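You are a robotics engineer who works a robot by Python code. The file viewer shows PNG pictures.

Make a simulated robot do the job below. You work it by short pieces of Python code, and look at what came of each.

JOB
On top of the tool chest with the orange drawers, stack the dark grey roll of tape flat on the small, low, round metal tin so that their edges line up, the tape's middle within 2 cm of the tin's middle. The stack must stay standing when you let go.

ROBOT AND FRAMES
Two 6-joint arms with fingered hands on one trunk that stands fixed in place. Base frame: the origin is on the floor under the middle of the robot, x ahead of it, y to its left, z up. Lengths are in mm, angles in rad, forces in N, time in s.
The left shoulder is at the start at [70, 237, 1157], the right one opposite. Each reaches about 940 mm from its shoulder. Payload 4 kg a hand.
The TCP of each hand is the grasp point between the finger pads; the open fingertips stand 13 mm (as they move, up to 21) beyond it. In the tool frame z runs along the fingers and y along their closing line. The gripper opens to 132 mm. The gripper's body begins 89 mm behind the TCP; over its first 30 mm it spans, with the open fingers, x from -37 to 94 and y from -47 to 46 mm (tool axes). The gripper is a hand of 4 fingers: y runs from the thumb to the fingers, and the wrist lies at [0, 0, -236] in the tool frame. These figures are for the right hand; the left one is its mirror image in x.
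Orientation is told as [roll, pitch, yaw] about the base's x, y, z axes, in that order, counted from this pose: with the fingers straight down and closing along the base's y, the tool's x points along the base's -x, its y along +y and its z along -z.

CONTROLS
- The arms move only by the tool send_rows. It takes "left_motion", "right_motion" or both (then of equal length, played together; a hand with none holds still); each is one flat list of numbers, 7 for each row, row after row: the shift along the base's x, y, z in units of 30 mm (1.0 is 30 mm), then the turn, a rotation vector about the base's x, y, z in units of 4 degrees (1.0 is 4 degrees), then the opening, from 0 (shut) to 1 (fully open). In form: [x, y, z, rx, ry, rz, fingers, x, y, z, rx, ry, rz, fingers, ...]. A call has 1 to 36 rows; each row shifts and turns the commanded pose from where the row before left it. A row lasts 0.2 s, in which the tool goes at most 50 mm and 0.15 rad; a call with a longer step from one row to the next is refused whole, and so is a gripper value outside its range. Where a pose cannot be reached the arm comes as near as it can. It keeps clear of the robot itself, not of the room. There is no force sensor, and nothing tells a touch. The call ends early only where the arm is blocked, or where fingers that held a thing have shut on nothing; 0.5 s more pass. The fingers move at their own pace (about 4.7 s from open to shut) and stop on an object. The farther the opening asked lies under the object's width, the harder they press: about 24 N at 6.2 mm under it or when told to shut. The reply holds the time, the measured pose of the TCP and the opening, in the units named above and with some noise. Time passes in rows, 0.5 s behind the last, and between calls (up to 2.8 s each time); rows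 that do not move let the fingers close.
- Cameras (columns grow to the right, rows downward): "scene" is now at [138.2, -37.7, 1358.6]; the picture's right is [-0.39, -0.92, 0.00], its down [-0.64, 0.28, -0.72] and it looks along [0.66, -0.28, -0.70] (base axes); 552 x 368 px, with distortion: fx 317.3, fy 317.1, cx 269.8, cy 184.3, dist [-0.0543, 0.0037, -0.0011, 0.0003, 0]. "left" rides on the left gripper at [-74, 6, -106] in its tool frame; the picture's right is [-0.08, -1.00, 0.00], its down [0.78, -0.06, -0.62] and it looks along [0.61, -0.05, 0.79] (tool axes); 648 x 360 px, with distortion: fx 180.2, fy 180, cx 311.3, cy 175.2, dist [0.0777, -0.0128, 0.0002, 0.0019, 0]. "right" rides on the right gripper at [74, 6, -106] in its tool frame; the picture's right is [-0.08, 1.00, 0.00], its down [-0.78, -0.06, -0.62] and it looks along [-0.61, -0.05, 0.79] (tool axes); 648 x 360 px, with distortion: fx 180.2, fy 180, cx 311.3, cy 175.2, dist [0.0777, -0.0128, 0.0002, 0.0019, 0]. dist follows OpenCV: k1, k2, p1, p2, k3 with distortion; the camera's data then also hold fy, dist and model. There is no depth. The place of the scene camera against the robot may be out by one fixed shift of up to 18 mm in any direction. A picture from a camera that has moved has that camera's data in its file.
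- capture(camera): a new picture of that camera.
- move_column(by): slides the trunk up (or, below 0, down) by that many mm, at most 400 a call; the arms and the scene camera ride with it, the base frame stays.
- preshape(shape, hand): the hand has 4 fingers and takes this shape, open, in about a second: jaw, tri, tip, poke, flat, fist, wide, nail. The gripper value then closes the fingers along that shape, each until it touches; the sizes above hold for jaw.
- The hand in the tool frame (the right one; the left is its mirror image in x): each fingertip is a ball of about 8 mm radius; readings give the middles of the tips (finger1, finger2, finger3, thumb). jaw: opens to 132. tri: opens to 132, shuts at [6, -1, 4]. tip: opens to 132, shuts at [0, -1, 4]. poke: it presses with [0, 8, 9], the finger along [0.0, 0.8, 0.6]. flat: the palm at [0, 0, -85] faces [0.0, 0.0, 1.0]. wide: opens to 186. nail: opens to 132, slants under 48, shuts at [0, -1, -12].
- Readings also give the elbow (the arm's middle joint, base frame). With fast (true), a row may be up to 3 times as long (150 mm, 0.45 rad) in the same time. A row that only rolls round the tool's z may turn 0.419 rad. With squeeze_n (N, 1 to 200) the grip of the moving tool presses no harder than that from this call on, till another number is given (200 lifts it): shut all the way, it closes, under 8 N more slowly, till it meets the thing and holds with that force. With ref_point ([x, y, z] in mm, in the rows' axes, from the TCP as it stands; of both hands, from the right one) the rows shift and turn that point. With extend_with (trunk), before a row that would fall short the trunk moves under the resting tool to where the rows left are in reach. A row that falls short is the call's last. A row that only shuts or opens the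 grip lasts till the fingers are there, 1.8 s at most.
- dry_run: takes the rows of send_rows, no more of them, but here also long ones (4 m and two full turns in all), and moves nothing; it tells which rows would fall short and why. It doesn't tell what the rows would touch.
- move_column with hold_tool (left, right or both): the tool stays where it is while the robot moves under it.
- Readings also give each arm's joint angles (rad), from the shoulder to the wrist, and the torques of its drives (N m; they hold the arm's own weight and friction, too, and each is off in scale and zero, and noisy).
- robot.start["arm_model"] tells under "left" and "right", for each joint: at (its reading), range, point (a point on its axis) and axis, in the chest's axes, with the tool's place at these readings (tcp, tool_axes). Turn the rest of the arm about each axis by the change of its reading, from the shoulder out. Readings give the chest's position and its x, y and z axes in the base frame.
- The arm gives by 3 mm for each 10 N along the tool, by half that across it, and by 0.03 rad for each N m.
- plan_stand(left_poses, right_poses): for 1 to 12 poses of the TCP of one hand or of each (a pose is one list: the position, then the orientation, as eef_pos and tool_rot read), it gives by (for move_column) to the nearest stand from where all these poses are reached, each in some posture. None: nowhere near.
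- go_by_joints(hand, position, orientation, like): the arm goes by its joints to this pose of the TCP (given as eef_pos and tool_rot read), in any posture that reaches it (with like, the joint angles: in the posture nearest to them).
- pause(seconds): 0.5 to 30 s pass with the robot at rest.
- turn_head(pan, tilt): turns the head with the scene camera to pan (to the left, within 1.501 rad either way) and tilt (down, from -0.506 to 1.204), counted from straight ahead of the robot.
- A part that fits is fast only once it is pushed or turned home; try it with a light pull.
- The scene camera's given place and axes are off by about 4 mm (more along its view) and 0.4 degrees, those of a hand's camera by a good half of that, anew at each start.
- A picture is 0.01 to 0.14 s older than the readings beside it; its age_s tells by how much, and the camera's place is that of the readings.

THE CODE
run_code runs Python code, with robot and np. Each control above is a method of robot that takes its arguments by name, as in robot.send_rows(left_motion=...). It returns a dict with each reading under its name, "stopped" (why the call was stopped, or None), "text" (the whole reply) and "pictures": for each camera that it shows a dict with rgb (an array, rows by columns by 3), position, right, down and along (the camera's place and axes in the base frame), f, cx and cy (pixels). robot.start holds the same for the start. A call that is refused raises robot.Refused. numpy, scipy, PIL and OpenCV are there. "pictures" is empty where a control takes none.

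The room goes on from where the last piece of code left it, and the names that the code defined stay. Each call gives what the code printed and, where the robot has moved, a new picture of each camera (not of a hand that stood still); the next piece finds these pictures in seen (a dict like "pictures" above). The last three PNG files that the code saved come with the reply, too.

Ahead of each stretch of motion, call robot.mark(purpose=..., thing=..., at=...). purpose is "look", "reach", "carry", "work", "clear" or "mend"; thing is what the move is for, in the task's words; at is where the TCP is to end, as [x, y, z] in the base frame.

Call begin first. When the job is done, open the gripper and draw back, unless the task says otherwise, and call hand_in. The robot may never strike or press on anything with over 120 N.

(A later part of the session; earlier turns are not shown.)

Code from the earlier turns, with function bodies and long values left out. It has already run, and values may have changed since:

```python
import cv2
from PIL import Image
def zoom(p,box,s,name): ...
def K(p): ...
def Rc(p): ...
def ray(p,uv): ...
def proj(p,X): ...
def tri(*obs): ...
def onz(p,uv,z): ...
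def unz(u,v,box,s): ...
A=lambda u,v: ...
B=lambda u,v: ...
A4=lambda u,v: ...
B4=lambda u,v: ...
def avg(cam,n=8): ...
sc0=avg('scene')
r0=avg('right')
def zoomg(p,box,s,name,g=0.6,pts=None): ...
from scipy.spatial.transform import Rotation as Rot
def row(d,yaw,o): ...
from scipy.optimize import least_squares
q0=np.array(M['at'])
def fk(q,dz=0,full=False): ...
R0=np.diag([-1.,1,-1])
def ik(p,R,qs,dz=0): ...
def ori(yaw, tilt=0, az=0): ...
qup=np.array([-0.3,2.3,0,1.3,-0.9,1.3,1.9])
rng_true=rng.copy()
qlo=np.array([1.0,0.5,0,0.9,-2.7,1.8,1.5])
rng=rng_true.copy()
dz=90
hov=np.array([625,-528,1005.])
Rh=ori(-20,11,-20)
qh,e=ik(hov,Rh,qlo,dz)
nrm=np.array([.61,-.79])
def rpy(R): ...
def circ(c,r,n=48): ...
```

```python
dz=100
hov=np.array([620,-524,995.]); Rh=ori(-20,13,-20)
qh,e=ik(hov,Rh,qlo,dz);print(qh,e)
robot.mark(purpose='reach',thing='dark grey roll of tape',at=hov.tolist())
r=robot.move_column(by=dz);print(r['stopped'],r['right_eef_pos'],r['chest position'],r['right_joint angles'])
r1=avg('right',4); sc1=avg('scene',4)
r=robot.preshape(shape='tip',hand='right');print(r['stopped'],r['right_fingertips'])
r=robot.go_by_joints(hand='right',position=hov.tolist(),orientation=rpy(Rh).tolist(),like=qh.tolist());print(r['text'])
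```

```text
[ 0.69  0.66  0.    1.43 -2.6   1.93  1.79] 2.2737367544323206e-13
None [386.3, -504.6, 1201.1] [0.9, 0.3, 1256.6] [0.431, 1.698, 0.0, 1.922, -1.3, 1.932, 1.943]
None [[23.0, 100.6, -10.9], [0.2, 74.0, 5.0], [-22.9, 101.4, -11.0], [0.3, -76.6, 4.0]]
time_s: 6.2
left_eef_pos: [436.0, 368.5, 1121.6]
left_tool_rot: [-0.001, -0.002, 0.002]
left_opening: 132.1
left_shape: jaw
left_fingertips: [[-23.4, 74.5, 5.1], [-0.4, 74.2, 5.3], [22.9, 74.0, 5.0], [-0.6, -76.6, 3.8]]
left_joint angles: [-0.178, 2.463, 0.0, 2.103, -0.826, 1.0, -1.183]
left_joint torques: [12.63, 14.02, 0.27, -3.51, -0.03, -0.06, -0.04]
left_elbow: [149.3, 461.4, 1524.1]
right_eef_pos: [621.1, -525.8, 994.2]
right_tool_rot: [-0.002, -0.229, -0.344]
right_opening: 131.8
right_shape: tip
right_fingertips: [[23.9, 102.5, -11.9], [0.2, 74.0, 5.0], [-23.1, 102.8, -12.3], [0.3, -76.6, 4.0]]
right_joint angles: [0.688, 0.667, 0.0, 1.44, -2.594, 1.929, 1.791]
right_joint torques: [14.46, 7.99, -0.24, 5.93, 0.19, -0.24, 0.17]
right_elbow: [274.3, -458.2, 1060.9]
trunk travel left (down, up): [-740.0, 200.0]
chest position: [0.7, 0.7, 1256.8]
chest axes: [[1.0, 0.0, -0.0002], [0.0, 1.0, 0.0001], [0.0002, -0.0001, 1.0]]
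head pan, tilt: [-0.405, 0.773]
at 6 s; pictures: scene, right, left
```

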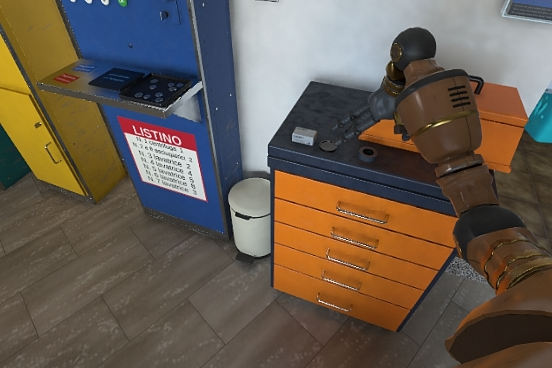

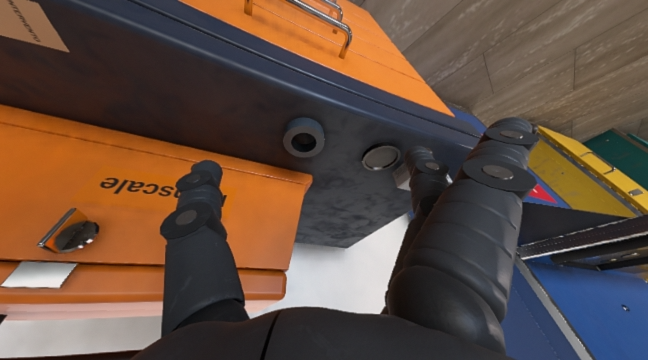

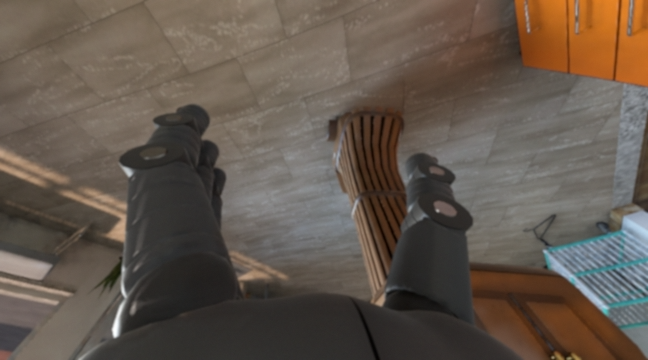

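```python
r2=avg('right'); sc2=avg('scene')
print(r2['position'],r2['along'])
zoomg(r2,(275,105,415,185),9,'a.png')
print(proj(r1,[[650,-548,923],[730,-471,911]]))
zoomg(r1,(285,170,355,220),14,'b.png')
zoomg(sc2,(285,95,405,175),10,'c.png')
```

```text
[ 529.6 -487.7 1079.5] [ 0.72 -0.31 -0.63]
[[303.68 186.37]
 [330.78 201.38]]
at 6 s; pictures: a.png, b.png, c.png
```

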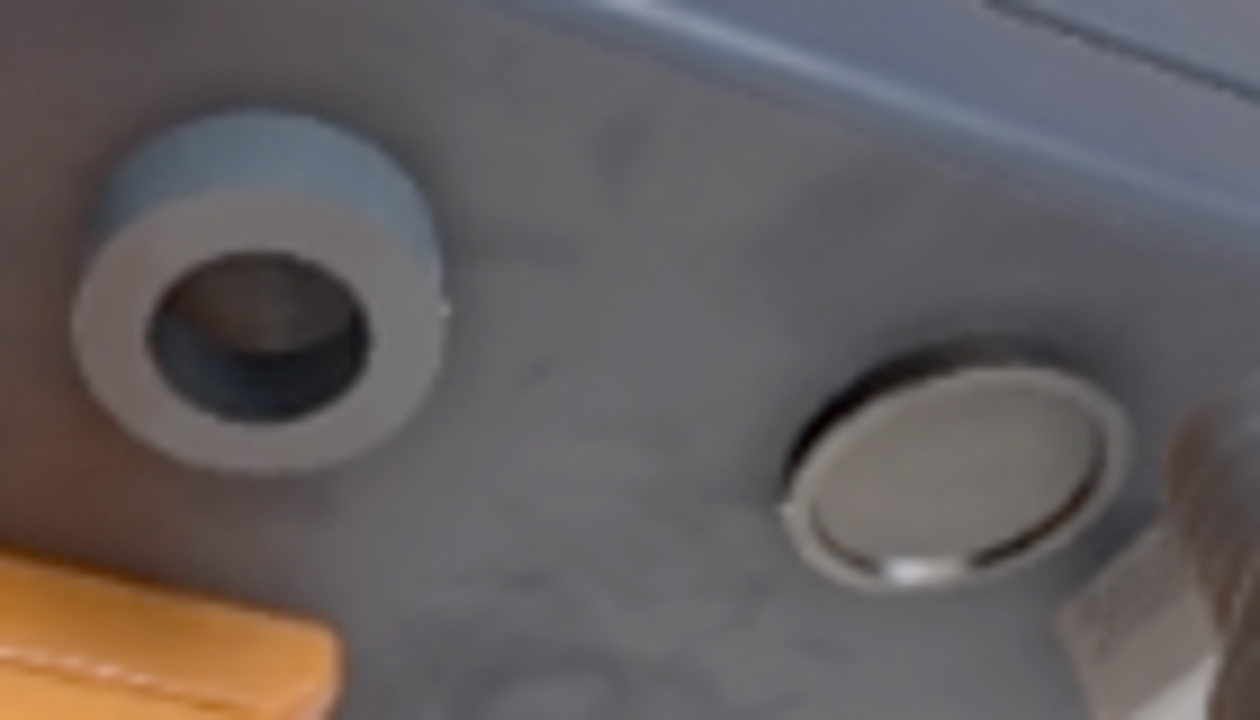

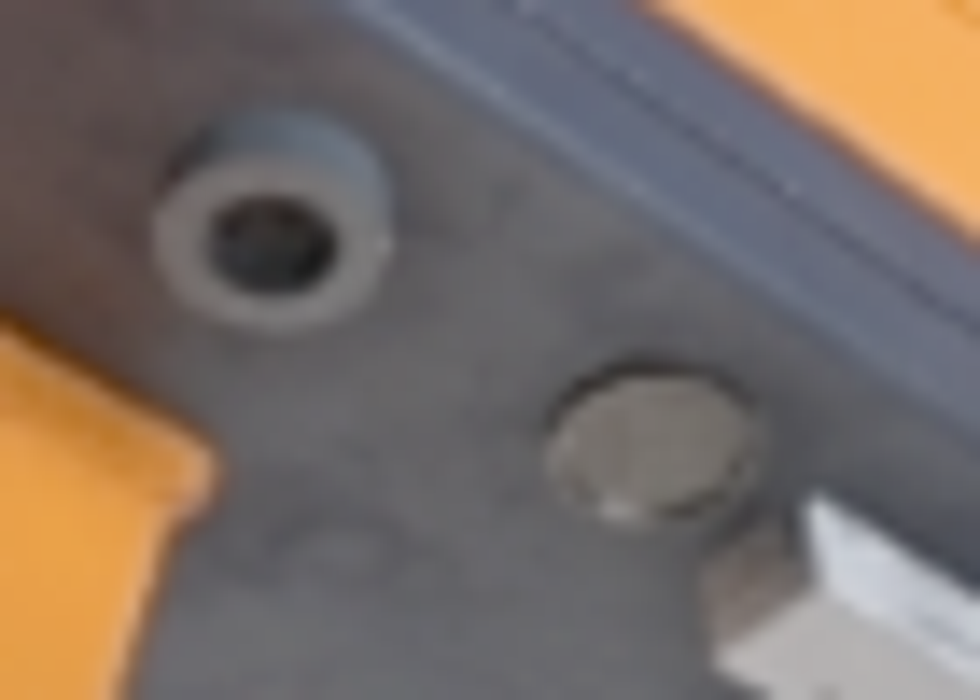

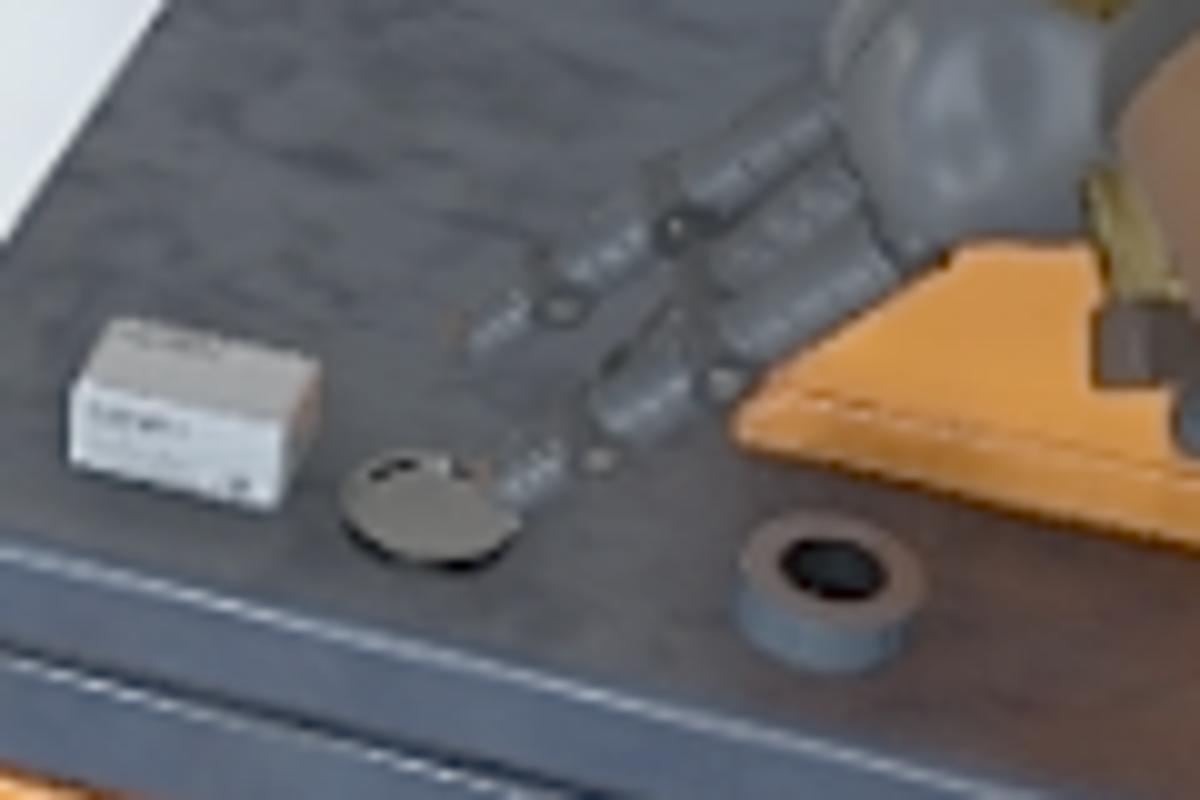

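```python
from scipy.ndimage import map_coordinates, gaussian_filter1d
def fitc(xy):
    A_=np.c_[2*xy,np.ones(len(xy))];s=np.linalg.lstsq(A_,(xy**2).sum(1),rcond=None)[0]
    x0=[s[0],s[1],np.sqrt(s[2]+s[0]**2+s[1]**2)]
    o=least_squares(lambda x:np.linalg.norm(xy-x[:2],axis=1)-x[2],x0,loss='soft_l1',f_scale=0.3)
    return o.x,np.median(abs(o.fun))
def edges(p,c,r,w=2.,sign=0,angs=None):
    g=p['rgb'].astype(float).mean(2);out=[]
    for a in (np.linspace(0,2*np.pi,48,endpoint=False) if angs is None else angs):
        rr=np.linspace(r-w,r+w,41);X=np.c_[c[0]+rr*np.cos(a),c[1]+rr*np.sin(a),np.full(41,c[2])]
        uv=proj(p,X);v=map_coordinates(g,[uv[:,1],uv[:,0]],order=3);d=np.gradient(v)
        d=abs(d) if sign==0 else d*sign
        i=d.argmax()
        if 0<i<40: out.append(uv[i])
    return np.array(out)
def onzs(p,uvs,z): return np.array([onz(p,tuple(u),z)[:2] for u in uvs])
Z=lambda pts,box,s:[unz(u,v,box,s) for u,v in pts]
b2=(275,105)
hole2=Z([(146,335),(372,335),(260,251),(258,424)],b2,9); out2=Z([(72,325),(447,320),(255,473),(255,187)],b2,9); tin2=Z([(783,510),(1132,435),(1005,364),(900,594),(850,415),(1070,540)],b2,9)
for z in(915,920,925,930):
    print(z,fitc(onzs(r2,hole2,z))[0],fitc(onzs(r2,out2,z))[0],onz(r0,unz(250,271,(285,195),14),z),onz(r1,unz(273,245,(285,170),14),z),onz(sc0,unz(864,351,(315,95),14),z),onz(sc2,unz(835,569,(285,95),10),z))
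for z in(900,905,910,915):
    print(z,fitc(onzs(r2,tin2,z))[0],onz(r0,unz(698,478,(285,195),14),z),onz(r1,unz(655,450,(285,170),14),z),onz(sc0,unz(252,270,(315,95),14),z))
# check the hand camera against the known fingertips
def pose(r): return np.array(r['right_eef_pos']),Rot.from_euler('xyz',r['right_tool_rot']).as_matrix()@R0
def tips(r):
    p,R=pose(r);return np.array(r['right_fingertips'])@R.T+p
def ball(p,c,rad=8):
    d=c-p['position'];d/=np.linalg.norm(d);u=np.cross(d,[0,0,1.]);u/=np.linalg.norm(u);v=np.cross(d,u);a=np.linspace(0,2*np.pi,36)
    return c+rad*(np.outer(np.cos(a),u)+np.outer(np.sin(a),v))
zoomg(r2,(150,100,560,260),3,'a.png',pts=[ball(r2,t) for t in tips(r)])
zoomg(sc2,(285,95,405,175),10,'c.png',pts=[ball(sc2,t) for t in tips(r)])
```

```text
915 [ 657.02 -552.02   14.79] [ 657.21 -551.91   24.43] [ 658.19 -549.47  915.  ] [ 659.71 -548.23  915.  ] [ 666.01 -560.18  915.  ] [ 661.86 -557.46  915.  ]
920 [ 653.15 -550.07   14.34] [ 653.33 -549.96   23.69] [ 652.26 -548.64  920.  ] [ 655.26 -547.63  920.  ] [ 660.06 -554.29  920.  ] [ 657.04 -552.68  920.  ]
925 [ 649.27 -548.11   13.89] [ 649.45 -548.01   22.94] [ 646.33 -547.81  925.  ] [ 650.82 -547.02  925.  ] [ 654.11 -548.41  925.  ] [ 652.22 -547.89  925.  ]
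930 [ 645.4  -546.16   13.44] [ 645.57 -546.06   22.2 ] [ 640.39 -546.97  930.  ] [ 646.37 -546.42  930.  ] [ 648.16 -542.52  930.  ] [ 647.4  -543.11  930.  ]
900 [ 742.63 -472.     25.9 ] [ 744.82 -469.47  900.  ] [ 743.13 -468.49  900.  ] [ 753.13 -485.52  900.  ]
905 [ 736.69 -472.44   25.18] [ 737.77 -469.97  905.  ] [ 737.83 -468.88  905.  ] [ 746.43 -480.64  905.  ]
910 [ 730.76 -472.87   24.46] [ 730.72 -470.48  910.  ] [ 732.52 -469.28  910.  ] [ 739.72 -475.76  910.  ]
915 [ 724.82 -473.31   23.74] [ 723.67 -470.99  915.  ] [ 727.21 -469.67  915.  ] [ 733.02 -470.87  915.  ]
at 6 s; pictures: a.png, c.png
```

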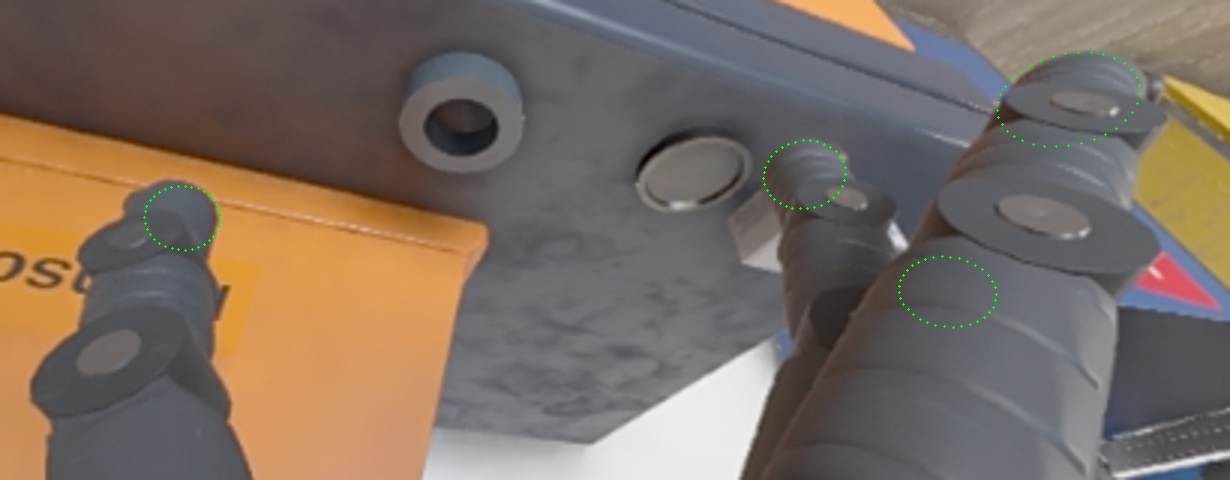

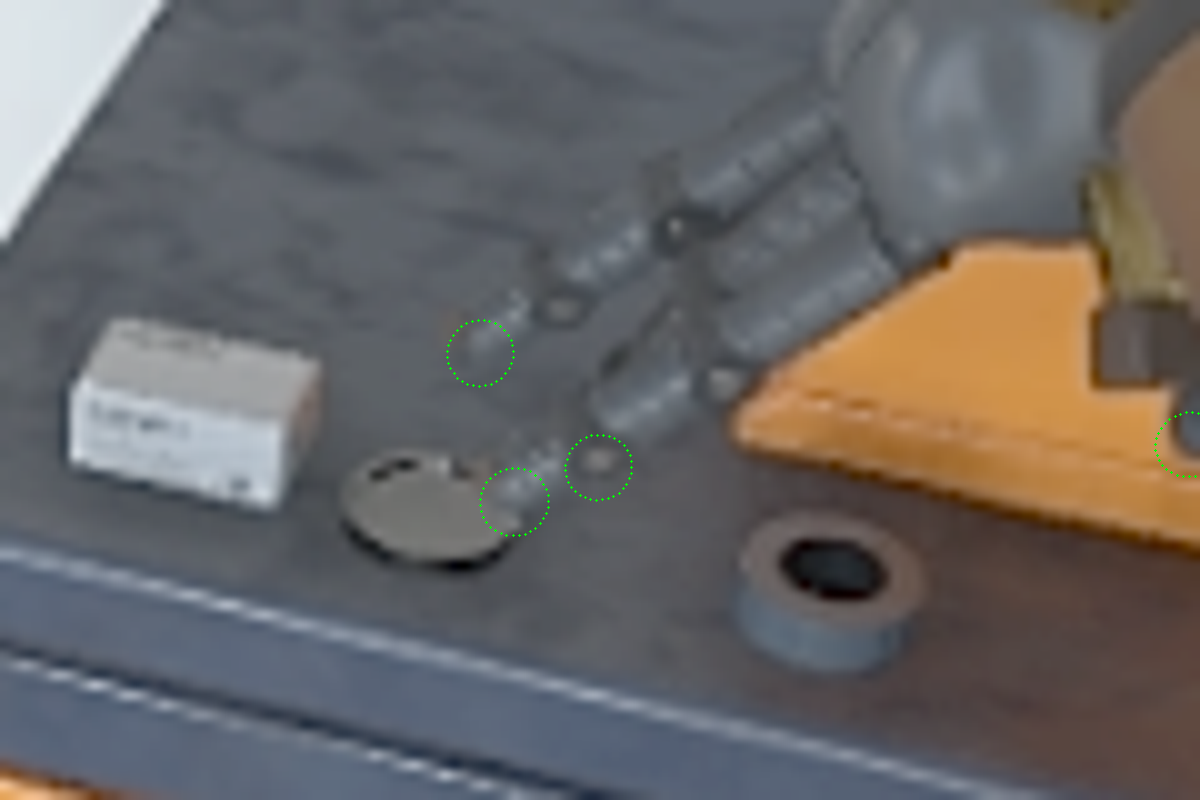

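```python
z=922
for nm,p,c0 in(('r2',r2,[651.6,-549.3]),('r0',r0,[650,-548.3]),('r1',r1,[653.5,-547.4]),('sc0',sc0,[657.7,-552]),('sc2',sc2,[655,-550.8])):
    h=edges(p,[*c0,z],14.2,3,1);o=edges(p,[*c0,z],23.5,3,-1)
    print(nm,fitc(onzs(p,h,z)),len(h),fitc(onzs(p,o,z)),len(o))
# tape height from the hole's lower far edge and the outer lower near edge
for zb in (900,902,904,906,908):
    a=onz(r2,unz(265,354,b2,9),zb);b=onz(r2,unz(262,108,b2,9),zb)
    print(zb,np.linalg.norm(a[:2]-[651.6,-549.3]),np.linalg.norm(b[:2]-[651.6,-549.3]))
def ortho(p,z,x0=420,x1=860,y0=-760,y1=-320,s=1.5):
    xs=np.arange(x1,x0,-1/s);ys=np.arange(y1,y0,-1/s);Y,X=np.meshgrid(ys,xs)
    uv=proj(p,np.c_[X.ravel(),Y.ravel(),np.full(X.size,z)]).reshape(*X.shape,2).astype(np.float32)
    return cv2.remap((255*(p['rgb']/255.)**.6).astype(np.uint8),uv[...,0],uv[...,1],cv2.INTER_CUBIC)
Image.fromarray(np.hstack([ortho(r2,905),ortho(r0,905)])).save('a.png')
Image.fromarray(np.hstack([ortho(r1,905),ortho(sc1,905)])).save('b.png')
```

```text
r2 (array([ 651.56, -549.28,   14.18]), np.float64(0.08545327291774818)) 48 (array([ 651.41, -548.97,   23.43]), np.float64(0.20094938832780507)) 46
r0 (array([ 650.29, -548.44,   14.06]), np.float64(0.1378084082970501)) 48 (array([ 650.57, -548.23,   23.78]), np.float64(0.2784329678734565)) 47
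r1 (array([ 653.82, -547.76,   13.91]), np.float64(0.15623051487638762)) 48 (array([ 653.16, -547.67,   24.  ]), np.float64(0.31967901066627746)) 42
sc0 (array([ 657.49, -551.82,   15.22]), np.float64(0.3019063292012314)) 48 (array([ 657.59, -552.03,   24.17]), np.float64(0.6680263194848308)) 46
sc2 (array([ 655.35, -550.18,   14.49]), np.float64(0.22458521836943213)) 48 (array([ 655.9 , -550.73,   24.19]), np.float64(0.6710142736523466)) 44
900 21.268066139712413 18.838906412339544
902 19.50963020098007 20.15176464065835
904 17.751422217269916 21.46462542057215
906 15.993517367782152 22.777488310870506
908 14.23602794856386 24.090352966521756
at 6 s; pictures: a.png, b.png
```

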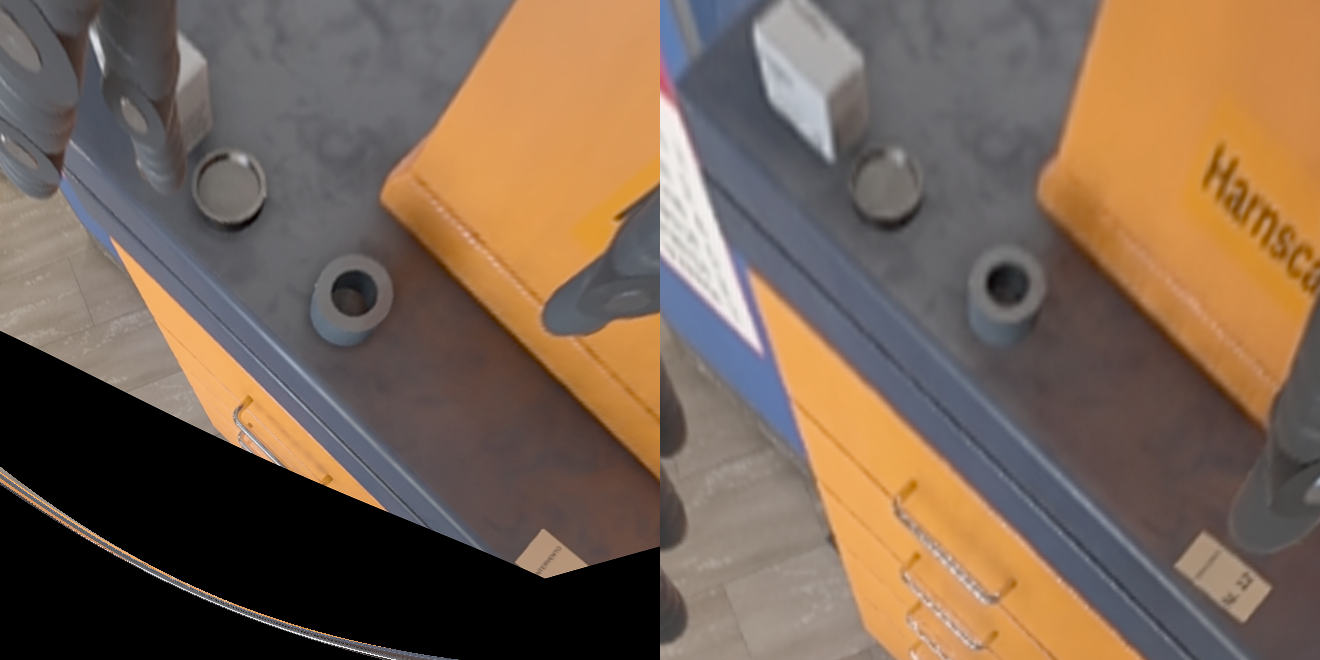

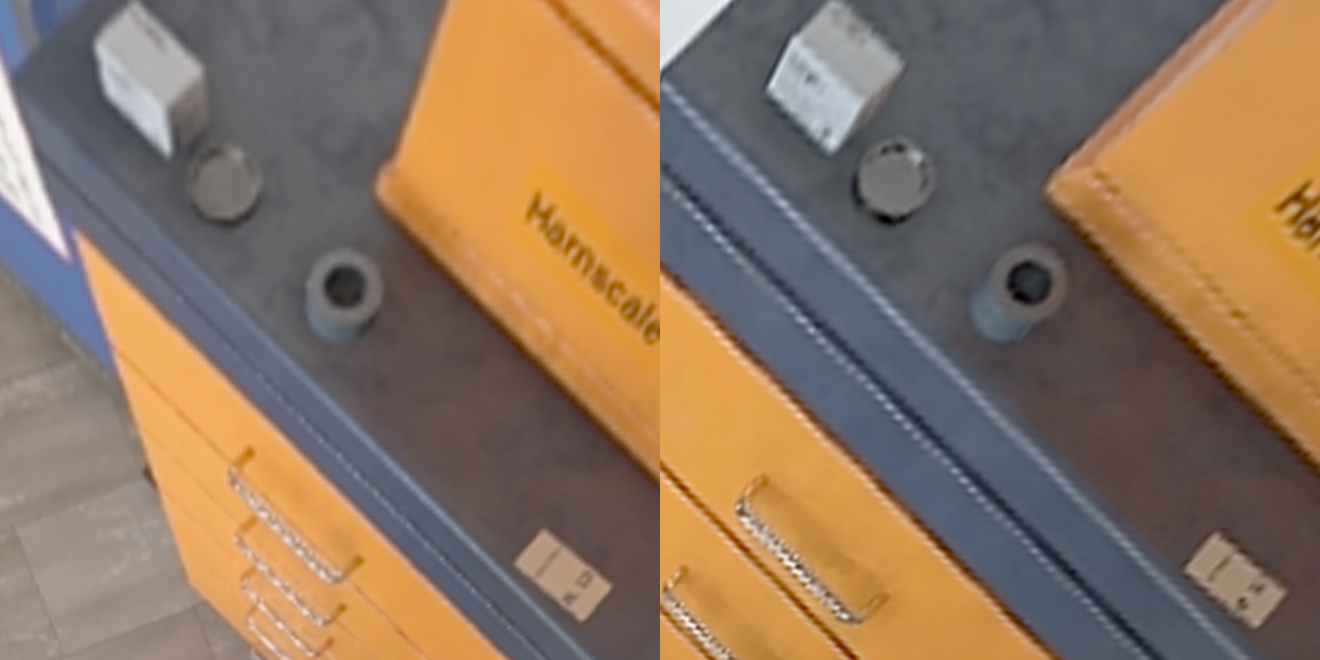

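```python
def patch(p,c,z,h=30,s=1.0):
    xs=np.arange(-h,h+.01,1/s);X,Y=np.meshgrid(c[0]+xs,c[1]+xs)
    uv=proj(p,np.c_[X.ravel(),Y.ravel(),np.full(X.size,z)]).reshape(*X.shape,2).astype(np.float32)
    g=cv2.remap(p['rgb'].astype(np.float32).mean(2),uv[...,0],uv[...,1],cv2.INTER_CUBIC)
    return cv2.GaussianBlur(g,(0,0),1.5)-cv2.GaussianBlur(g,(0,0),7)
def match(pa,pb,c,z,h=20,m=12):
    T=patch(pa,c,z,h+m)[m:-m,m:-m];I=patch(pb,c,z,h+m)
    C=cv2.matchTemplate(I,T,cv2.TM_CCOEFF_NORMED);j,i=np.unravel_index(C.argmax(),C.shape)
    if not(0<i<2*m and 0<j<2*m): return None,0
    f=lambda a,b,c:(a-c)/(2*(a-2*b+c))
    return np.array([i-m+f(*C[j,i-1:i+2]),j-m+f(*C[j-1:j+2,i])]),C.max()
views={'r2':r2,'r0':r0,'r1':r1,'sc0':sc0,'sc1':sc1}
obs=[];pts=[]
for c in[(800,-545),(820,-520),(850,-560),(880,-540),(900,-590),(780,-530),(940,-560),(510,-675),(690,-505),(585,-625)]:
    o=[('r2',proj(r2,[*c,905])[0])];s=''
    for k in('r0','r1','sc0','sc1'):
        d,sco=match(r2,views[k],c,905,h=16 if c[0]<700 else 22)
        s+=f' {k} {d} {sco:.2f}'
        if sco>.8:o.append((k,proj(views[k],[*(c+d),905])[0]))
    print(c,s)
    if len(o)>1: obs+=[(len(pts),k,uv) for k,uv in o];pts.append([*c,0])
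for k,c in(('r2',[651.56,-549.28]),('r0',[650.29,-548.44]),('r1',[653.82,-547.76]),('sc0',[657.49,-551.82])):
    obs+=[(len(pts),k,proj(views[k],[*c,922])[0])]*3
pts.append([651,-549,14.5])
for k,c in(('r2',[730.76,-472.87]),('r0',[730.72,-470.48]),('r1',[732.52,-469.28]),('sc0',[739.72,-475.76])):
    obs+=[(len(pts),k,proj(views[k],[*c,910])[0])]
pts.append([730,-472,5.5]);pts=np.array(pts,float)
def adj(p,dt,dr):
    q=dict(p);R=Rc(p);q['position']=p['position']+R.T@dt;R=cv2.Rodrigues(np.array(dr,float))[0]@R;q['right'],q['down'],q['along']=R;return q
keys=list(views)
def res(x):
    zs=x[0];hm=x[1:7];sm=x[7:13];pv=x[13:13+6*len(keys)].reshape(-1,6);XY=x[13+6*len(keys):].reshape(-1,2)
    V={k:adj(views[k],(hm if k[0]=='r' else sm)[:3]+pv[i,:3],((hm if k[0]=='r' else sm)[3:]+pv[i,3:])/1000) for i,k in enumerate(keys)}
    e=[(proj(V[k],[*XY[i],zs+pts[i,2]])[0]-uv)/.35 for i,k,uv in obs]
    return np.r_[np.ravel(e),hm[:3]/1.5,hm[3:]/3,sm[:3]/9,sm[3:]/6,pv[:,:3].ravel()/.5,pv[:,3:].ravel()/2]
s=least_squares(res,np.r_[905,np.zeros(12+6*len(keys)),pts[:,:2].ravel()],loss='soft_l1')
print(s.x[:13],s.x[-4:],np.sqrt(np.diag(np.linalg.inv(s.jac.T@s.jac)))[[0,-4,-3,-2,-1]],s.cost,len(obs))
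```

```text
(800, -545)  r0 [0.73 1.63] 0.92 r1 [4.64 1.75] 0.86 sc0 None 0.00 sc1 [ 8.46 -1.63] 0.87
(820, -520)  r0 [0.76 1.96] 0.94 r1 [4.91 2.6 ] 0.93 sc0 None 0.00 sc1 [8.49 0.58] 0.90
(850, -560)  r0 [1.02 1.5 ] 0.97 r1 [5.21 1.89] 0.97 sc0 None 0.00 sc1 [ 9.39 -2.06] 0.95
(880, -540)  r0 [0.88 1.72] 0.98 r1 [5.27 2.05] 0.97 sc0 None 0.00 sc1 [ 9.6  -0.68] 0.96
(900, -590)  r0 [0.64 1.48] 0.96 r1 [5.81 1.81] 0.96 sc0 None 0.00 sc1 [ 9.9  -2.82] 0.94
(780, -530)  r0 [0.92 1.62] 0.96 r1 [4.11 2.41] 0.93 sc0 [10.71 -2.46] 0.93 sc1 [ 7.45 -0.45] 0.94
(940, -560)  r0 [0.32 1.73] 0.96 r1 [5.96 2.25] 0.95 sc0 None 0.00 sc1 [10.92 -1.45] 0.93
(510, -675)  r0 [-1.89 -0.14] 0.99 r1 [-0.39 -0.18] 0.99 sc0 [ -1.34 -10.97] 0.97 sc1 [-3.   -7.72] 0.98
(690, -505)  r0 [0.64 2.9 ] 0.75 r1 [4.03 4.26] 0.80 sc0 [ 6.48 -1.83] 0.80 sc1 [4.   0.77] 0.80
(585, -625)  r0 [-1.17  0.39] 0.84 r1 [1.02 0.55] 0.84 sc0 [ 2.72 -6.84] 0.86 sc1 [ 0.94 -4.83] 0.85
[901.26   0.48  -0.51  -0.47  -2.78   4.66   0.08   5.01   3.26  18.69  -1.12  -0.37  -1.07] [ 655.14 -551.16  732.38 -472.59] [2.17 1.87 1.78 2.3  2.07] 8.541918272182468 58
at 6 s; pictures: none, as the robot has not moved
```

```python
def ease(n):
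    t=np.linspace(0,1,n+1);return t*t*(3-2*t)
def rows_line(d,n,o0,o1=None,yaw=0):
    s=np.diff(ease(n));out=[]
    for i,k in enumerate(s): out+=row(np.array(d)*k,yaw*k,o0 if o1 is None else o0+(o1-o0)*(i+1)/n)
    return [float(v) for v in out]
def show(r):
    print(r['stopped'],r['right_eef_pos'],r['right_tool_rot'],r['right_opening'],r['right_fingertips'],r['right_joint angles'],r['right_joint torques'],r['chest position']);print(tips(r))
p,R=pose(r);goal=np.array([650,-548,944.])
robot.mark(purpose='reach',thing='dark grey roll of tape',at=goal.tolist())
r=robot.send_rows(right_motion=rows_line(goal-p,10,68/132));show(r)
r3=avg('right');sc3=avg('scene')
zoomg(r3,(220,110,400,240),6,'a.png',pts=[ball(r3,t) for t in tips(r)[[1,3]]]+[circ([653.3,-550,920],23.7)])
zoomg(sc3,(305,105,405,180),10,'b.png',pts=[ball(sc3,t) for t in tips(r)[[1,3]]])
```

```text
None [649.5, -546.4, 943.6] [-0.001, -0.23, -0.343] 68.0 [[23.9, 102.5, -11.9], [-0.3, 40.5, 5.3], [-23.1, 102.8, -12.3], [0.7, -44.1, 4.1]] [0.724, 0.616, 0.0, 1.223, -2.676, 1.772, 1.688] [15.42, 8.07, 0.05, 6.22, 0.16, -0.27, 0.18] [0.8, 0.7, 1256.8]
[[ 659.53 -441.13  949.64]
 [ 664.54 -508.77  938.47]
 [ 702.64 -456.21  960.74]
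 [ 634.9  -588.02  939.49]]
at 9 s; pictures: scene, right, a.png, b.png
```

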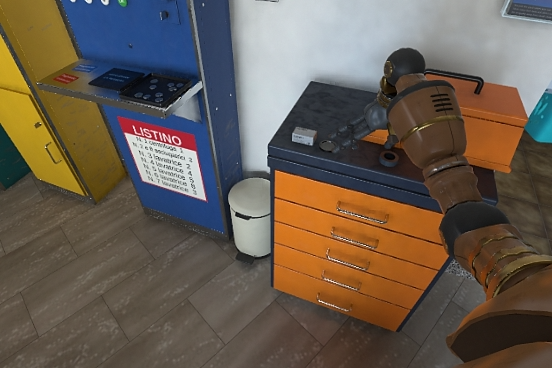

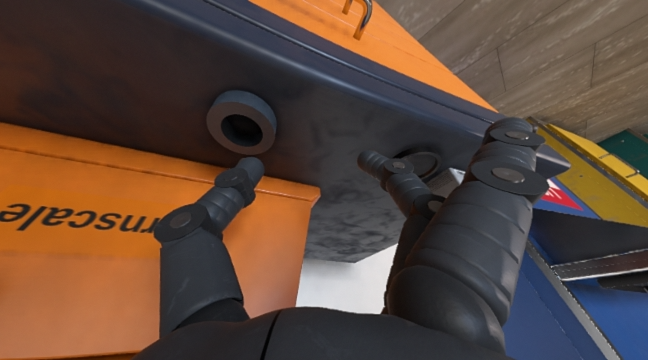

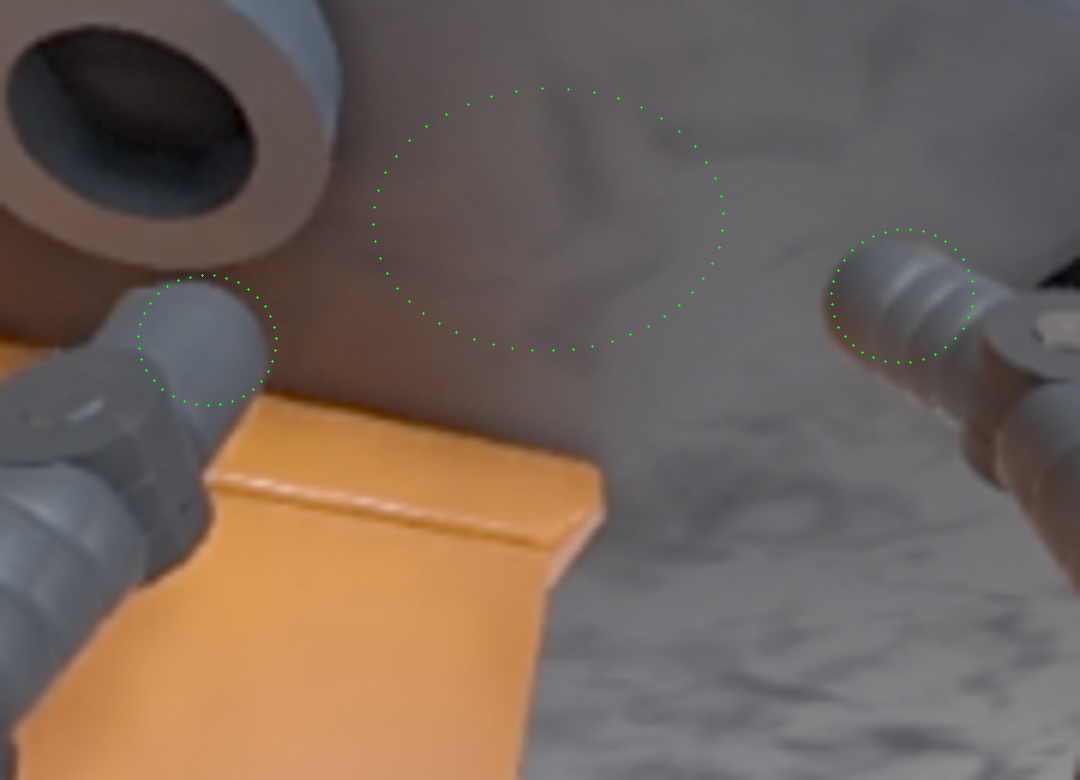

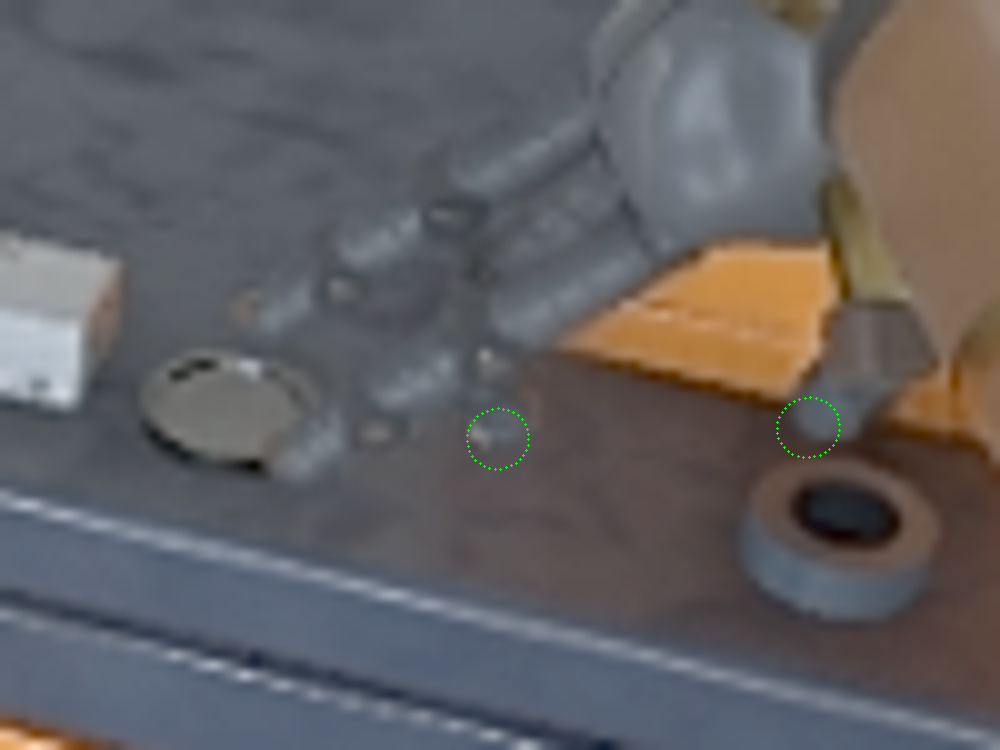

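```python
c=onz(r3,(242,130.5),920);print(c)
for z in(916,920,924):
    c=onz(r3,(242,130.5),z);k=(r3['position'][2]-z)/(r3['position'][2]-920)
    h=edges(r3,c,14.3*k,2.5,1);o=edges(r3,c,23.7*k,2.5,0)
    print(z,fitc(onzs(r3,h,z)),fitc(onzs(r3,o,z)),onz(sc3,unz(847,512,(305,105),10),z),'r2 hole radius',14.18*(1079.5-z)/(1079.5-922),23.43*(1079.5-z)/(1079.5-922))
r3b=avg('right',3);print(np.abs(r3b['rgb'].astype(float)-r3['rgb'])[80:165,200:285].mean())
print(r3['position'])
Image.fromarray(np.hstack([ortho(r2,904),ortho(r3,904)])).save('a.png')
Image.fromarray(np.hstack([ortho(sc1,904),ortho(sc3,904)])).save('b.png')
zoomg(r3,(190,75,300,185),8,'c.png')
for c in[(800,-545),(820,-520),(850,-560),(880,-540),(780,-530),(700,-515),(740,-535)]:
    print(c,match(r2,r3,c,904,h=16))
```

```text
[ 615.86 -588.19  920.  ]
916 (array([ 618.65, -591.75,   14.81]), np.float64(0.056710547918291)) (array([ 618.63, -591.72,   23.98]), np.float64(0.13012618164894185)) [ 622.63 -598.98  916.  ] r2 hole radius 14.720190476190474 24.32257142857143
920 (array([ 616.58, -588.87,   14.28]), np.float64(0.04967267445917667)) (array([ 616.55, -588.82,   23.14]), np.float64(0.13270526440116903)) [ 619.06 -594.84  920.  ] r2 hole radius 14.360063492063492 23.72752380952381
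924 (array([ 614.5 , -585.98,   13.76]), np.float64(0.05011651138995976)) (array([ 614.46, -585.91,   22.3 ]), np.float64(0.11830718402553586)) [ 615.48 -590.7   924.  ] r2 hole radius 13.999936507936507 23.13247619047619
4.3567704728950405
[ 559.9 -509.8 1029.5]
(800, -545) (array([-2.05,  0.7 ]), np.float32(0.95983446))
(820, -520) (array([-2.18,  0.23]), np.float32(0.9668057))
(850, -560) (array([-2.3 ,  0.99]), np.float32(0.9944773))
(880, -540) (array([-2.4 ,  1.02]), np.float32(0.983025))
(780, -530) (array([-1.72,  0.2 ]), np.float32(0.97864264))
(700, -515) (None, 0)
(740, -535) (array([-1.37,  0.33]), np.float32(0.95800936))
at 9 s; pictures: a.png, b.png, c.png
```

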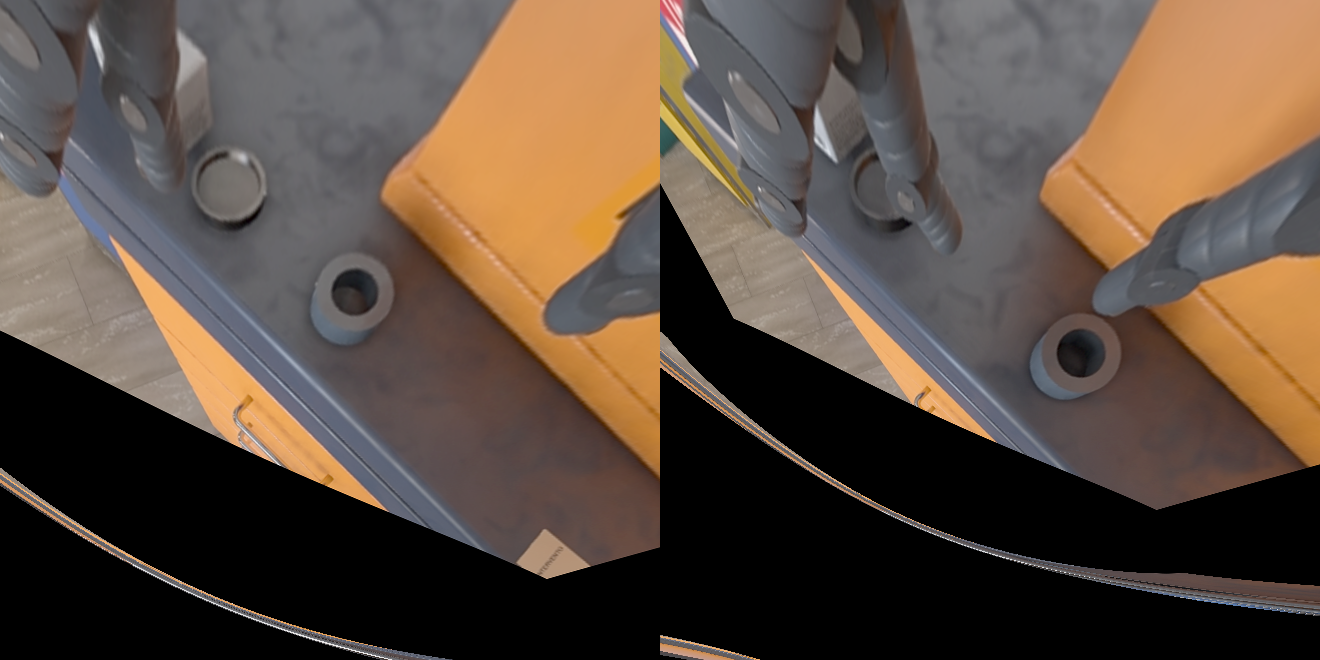

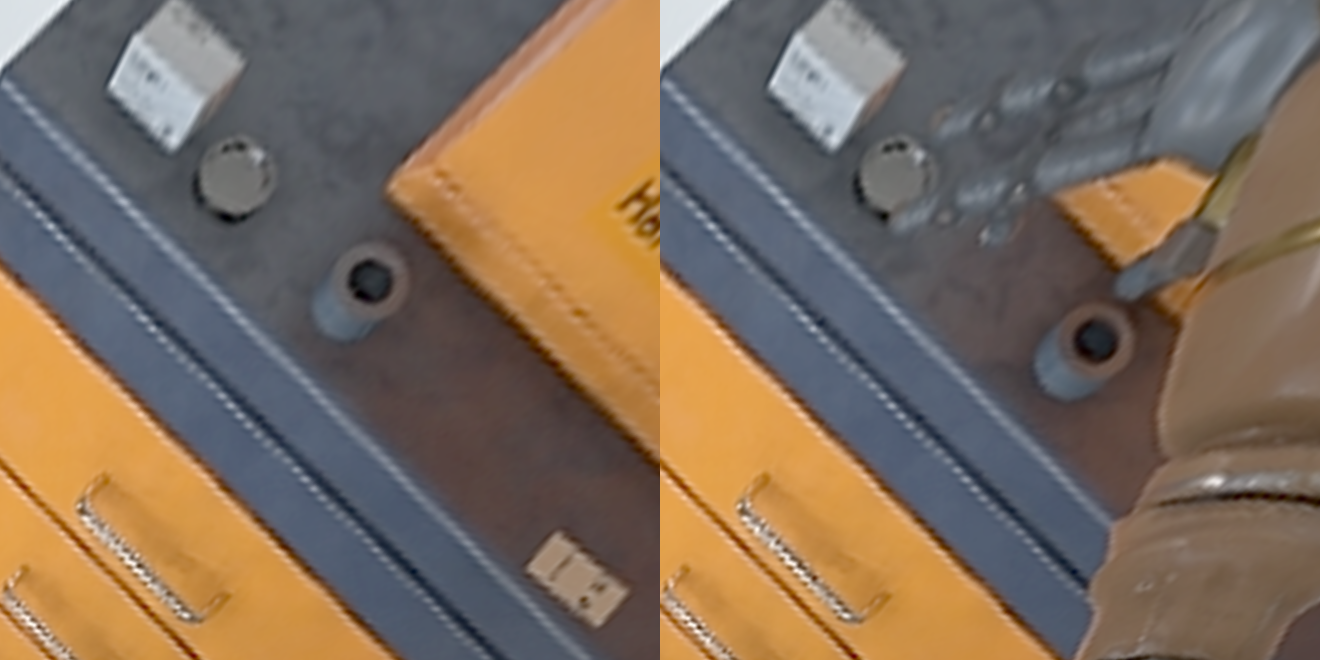

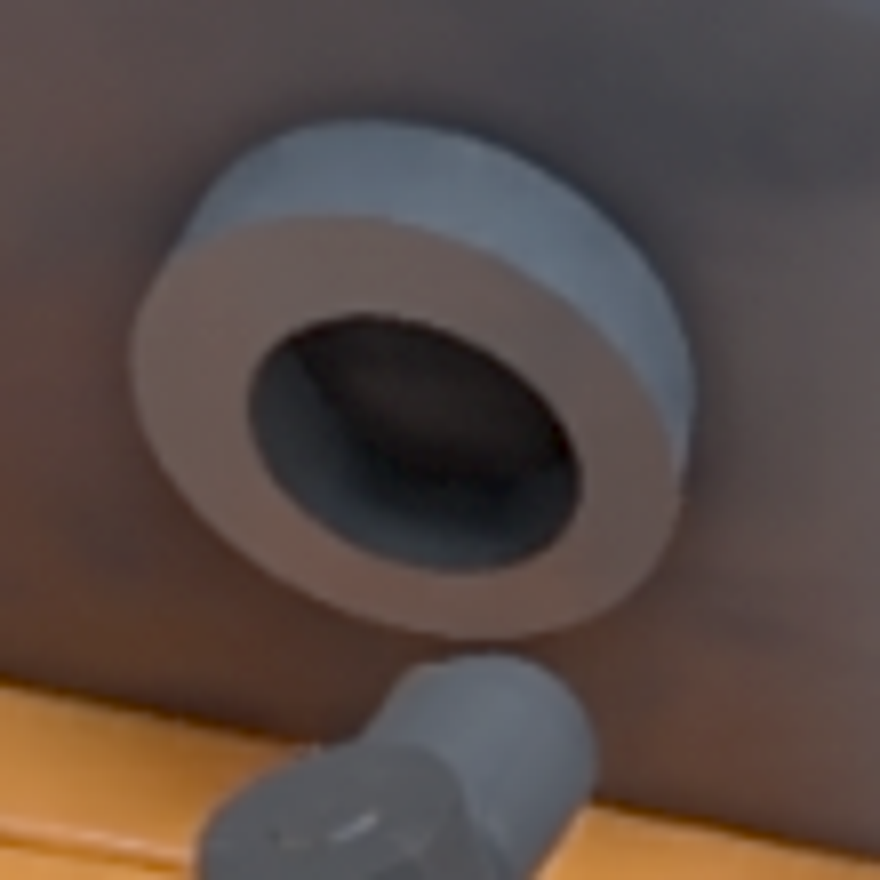

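```python
r3c=avg('right',3)
for p_ in(r3,r3b,r3c): print(fitc(onzs(p_,edges(p_,[617.6,-590.3,918],14.5,2.5,1),918)))
views['r3']=r3;keys=list(views)
for i,c in enumerate(pts[:-2]):
    if c[0]>700:
        d,sco=match(r2,r3,c[:2],905,h=22)
        if sco>.9: obs.append((i,'r3',proj(r3,[*(c[:2]+d),905])[0]))
for c in[(740,-535),(760,-545),(700,-550),(610,-540),(560,-640),(540,-660)]:
    o=[('r2',proj(r2,[*c,905])[0])]
    for k in('r0','r1','r3','sc0','sc1'):
        d,sco=match(r2,views[k],c,905,h=14)
        if sco>.88 and c[1]!=-540:o.append((k,proj(views[k],[*(c+d),905])[0]));print(c,k,d,sco)
    if len(o)>1: obs+=[(len(pts),k,uv) for k,uv in o];pts=np.vstack([pts,[*c,0]])
obs+=[(len(pts),'r3',proj(r3,[616.58,-588.87,920])[0])]*3+[(len(pts),'sc1',unz(847,512,(305,105),10))];pts=np.vstack([pts,[617,-590,15]])
s=least_squares(res,np.r_[905,np.zeros(12+6*len(keys)),pts[:,:2].ravel()],loss='soft_l1')
XY=s.x[13+6*len(keys):].reshape(-1,2)
print(s.x[:13],XY[pts[:,2]>0],np.sqrt(np.diag(np.linalg.inv(s.jac.T@s.jac)))[[0,-2,-1]],s.cost,len(obs))
zoomg(r3,(190,75,300,185),8,'c.png',pts=[circ([617.6,-590.3,918],23.55),circ([617.6,-590.3,903],23.55),circ([617.6,-590.3,903],14.5)])
```

```text
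(array([ 617.61, -590.27,   14.51]), np.float64(0.03831108995310473))
(array([ 617.62, -590.27,   14.51]), np.float64(0.06330673621641747))
(array([ 617.63, -590.28,   14.52]), np.float64(0.07083764410955062))
(740, -535) r0 [0.02 1.23] 0.96954745
(740, -535) r1 [3.3  1.96] 0.96516675
(740, -535) r3 [-1.7   0.09] 0.9848944
(740, -535) sc0 [ 8.74 -2.82] 0.92700255
(740, -535) sc1 [ 6.1 -0.7] 0.92261165
(760, -545) r0 [0.36 1.44] 0.97807145
(760, -545) r1 [3.61 2.33] 0.9723754
(760, -545) r3 [-1.69  0.4 ] 0.9888158
(760, -545) sc0 [ 9.75 -3.09] 0.96562386
(760, -545) sc1 [ 6.79 -0.89] 0.97723347
(700, -550) r0 [6.12 4.71] 0.9256795
(700, -550) r1 [3.74 6.13] 0.94174135
(700, -550) sc1 [ 6.25 -9.83] 0.9286927
(560, -640) r3 [1.11 1.31] 0.95032907
(560, -640) sc0 [ 1.5  -8.77] 0.90043336
(560, -640) sc1 [-0.21 -5.21] 0.9020407
(540, -660) r0 [-2.24 -0.41] 0.88403106
(540, -660) r1 [-0.76  0.37] 0.8902376
[900.2    0.58  -0.64  -0.47  -3.08   4.5   -0.14   3.14   4.55  17.63  -1.64  -1.25  -1.11] [[ 655.76 -551.14]
 [ 733.23 -472.27]
 [ 617.7  -591.75]] [2.   1.63 1.6 ] 26.888007077378322 91
at 9 s; pictures: c.png
```

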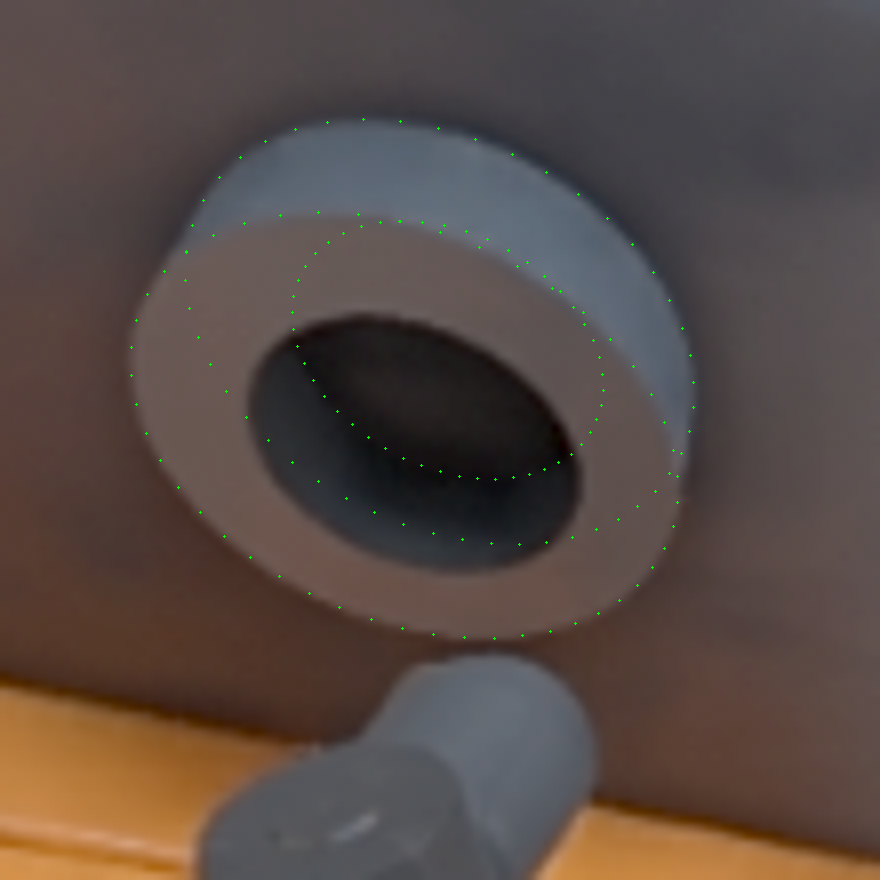

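```python
def sm(t): t=np.clip(t,0,1);return t*t*(3-2*t)
def rows_path(Pts,yaws,os_):
    out=[]
    for i in range(1,len(Pts)): out+=row(Pts[i]-Pts[i-1],yaws[i]-yaws[i-1],os_[i])
    return [float(v) for v in out]
mid=tips(r)[[1,3]].mean(0);d=np.array([618,-591.5,911.5])-mid;print(d)
n=10;t=np.arange(n+1)
Pts=np.c_[d[0]*sm(t/6),d[1]*sm(t/6),d[2]*sm((t-3.5)/6.5)]
robot.mark(purpose='reach',thing='dark grey roll of tape',at=(pose(r)[0]+d).round(1).tolist())
r=robot.send_rows(right_motion=rows_path(Pts,0*t,[68/132]*(n+1)));show(r)
r4=avg('right');sc4=avg('scene',4)
zoomg(r4,(220,110,400,240),6,'a.png',pts=[ball(r4,t) for t in tips(r)[[1,3]]]+[circ([618,-591.5,916],24)])
zoomg(sc4,(315,115,415,190),10,'b.png',pts=[ball(sc4,t) for t in tips(r)[[1,3]]])
```

```text
[-31.72 -43.11 -27.48]
None [618.8, -590.0, 916.5] [-0.001, -0.229, -0.345] 68.0 [[23.9, 102.5, -11.9], [-0.3, 40.5, 5.3], [-23.1, 102.8, -12.3], [0.7, -44.1, 4.1]] [0.62, 0.724, 0.0, 1.222, -2.555, 1.686, 1.667] [14.25, 9.19, -0.58, 6.23, 0.1, -0.29, 0.08] [0.8, 0.8, 1256.8]
[[ 629.04 -484.75  922.56]
 [ 633.91 -552.4   911.37]
 [ 672.14 -499.92  933.62]
 [ 604.11 -631.59  912.39]]
at 11 s; pictures: scene, right, a.png, b.png
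```

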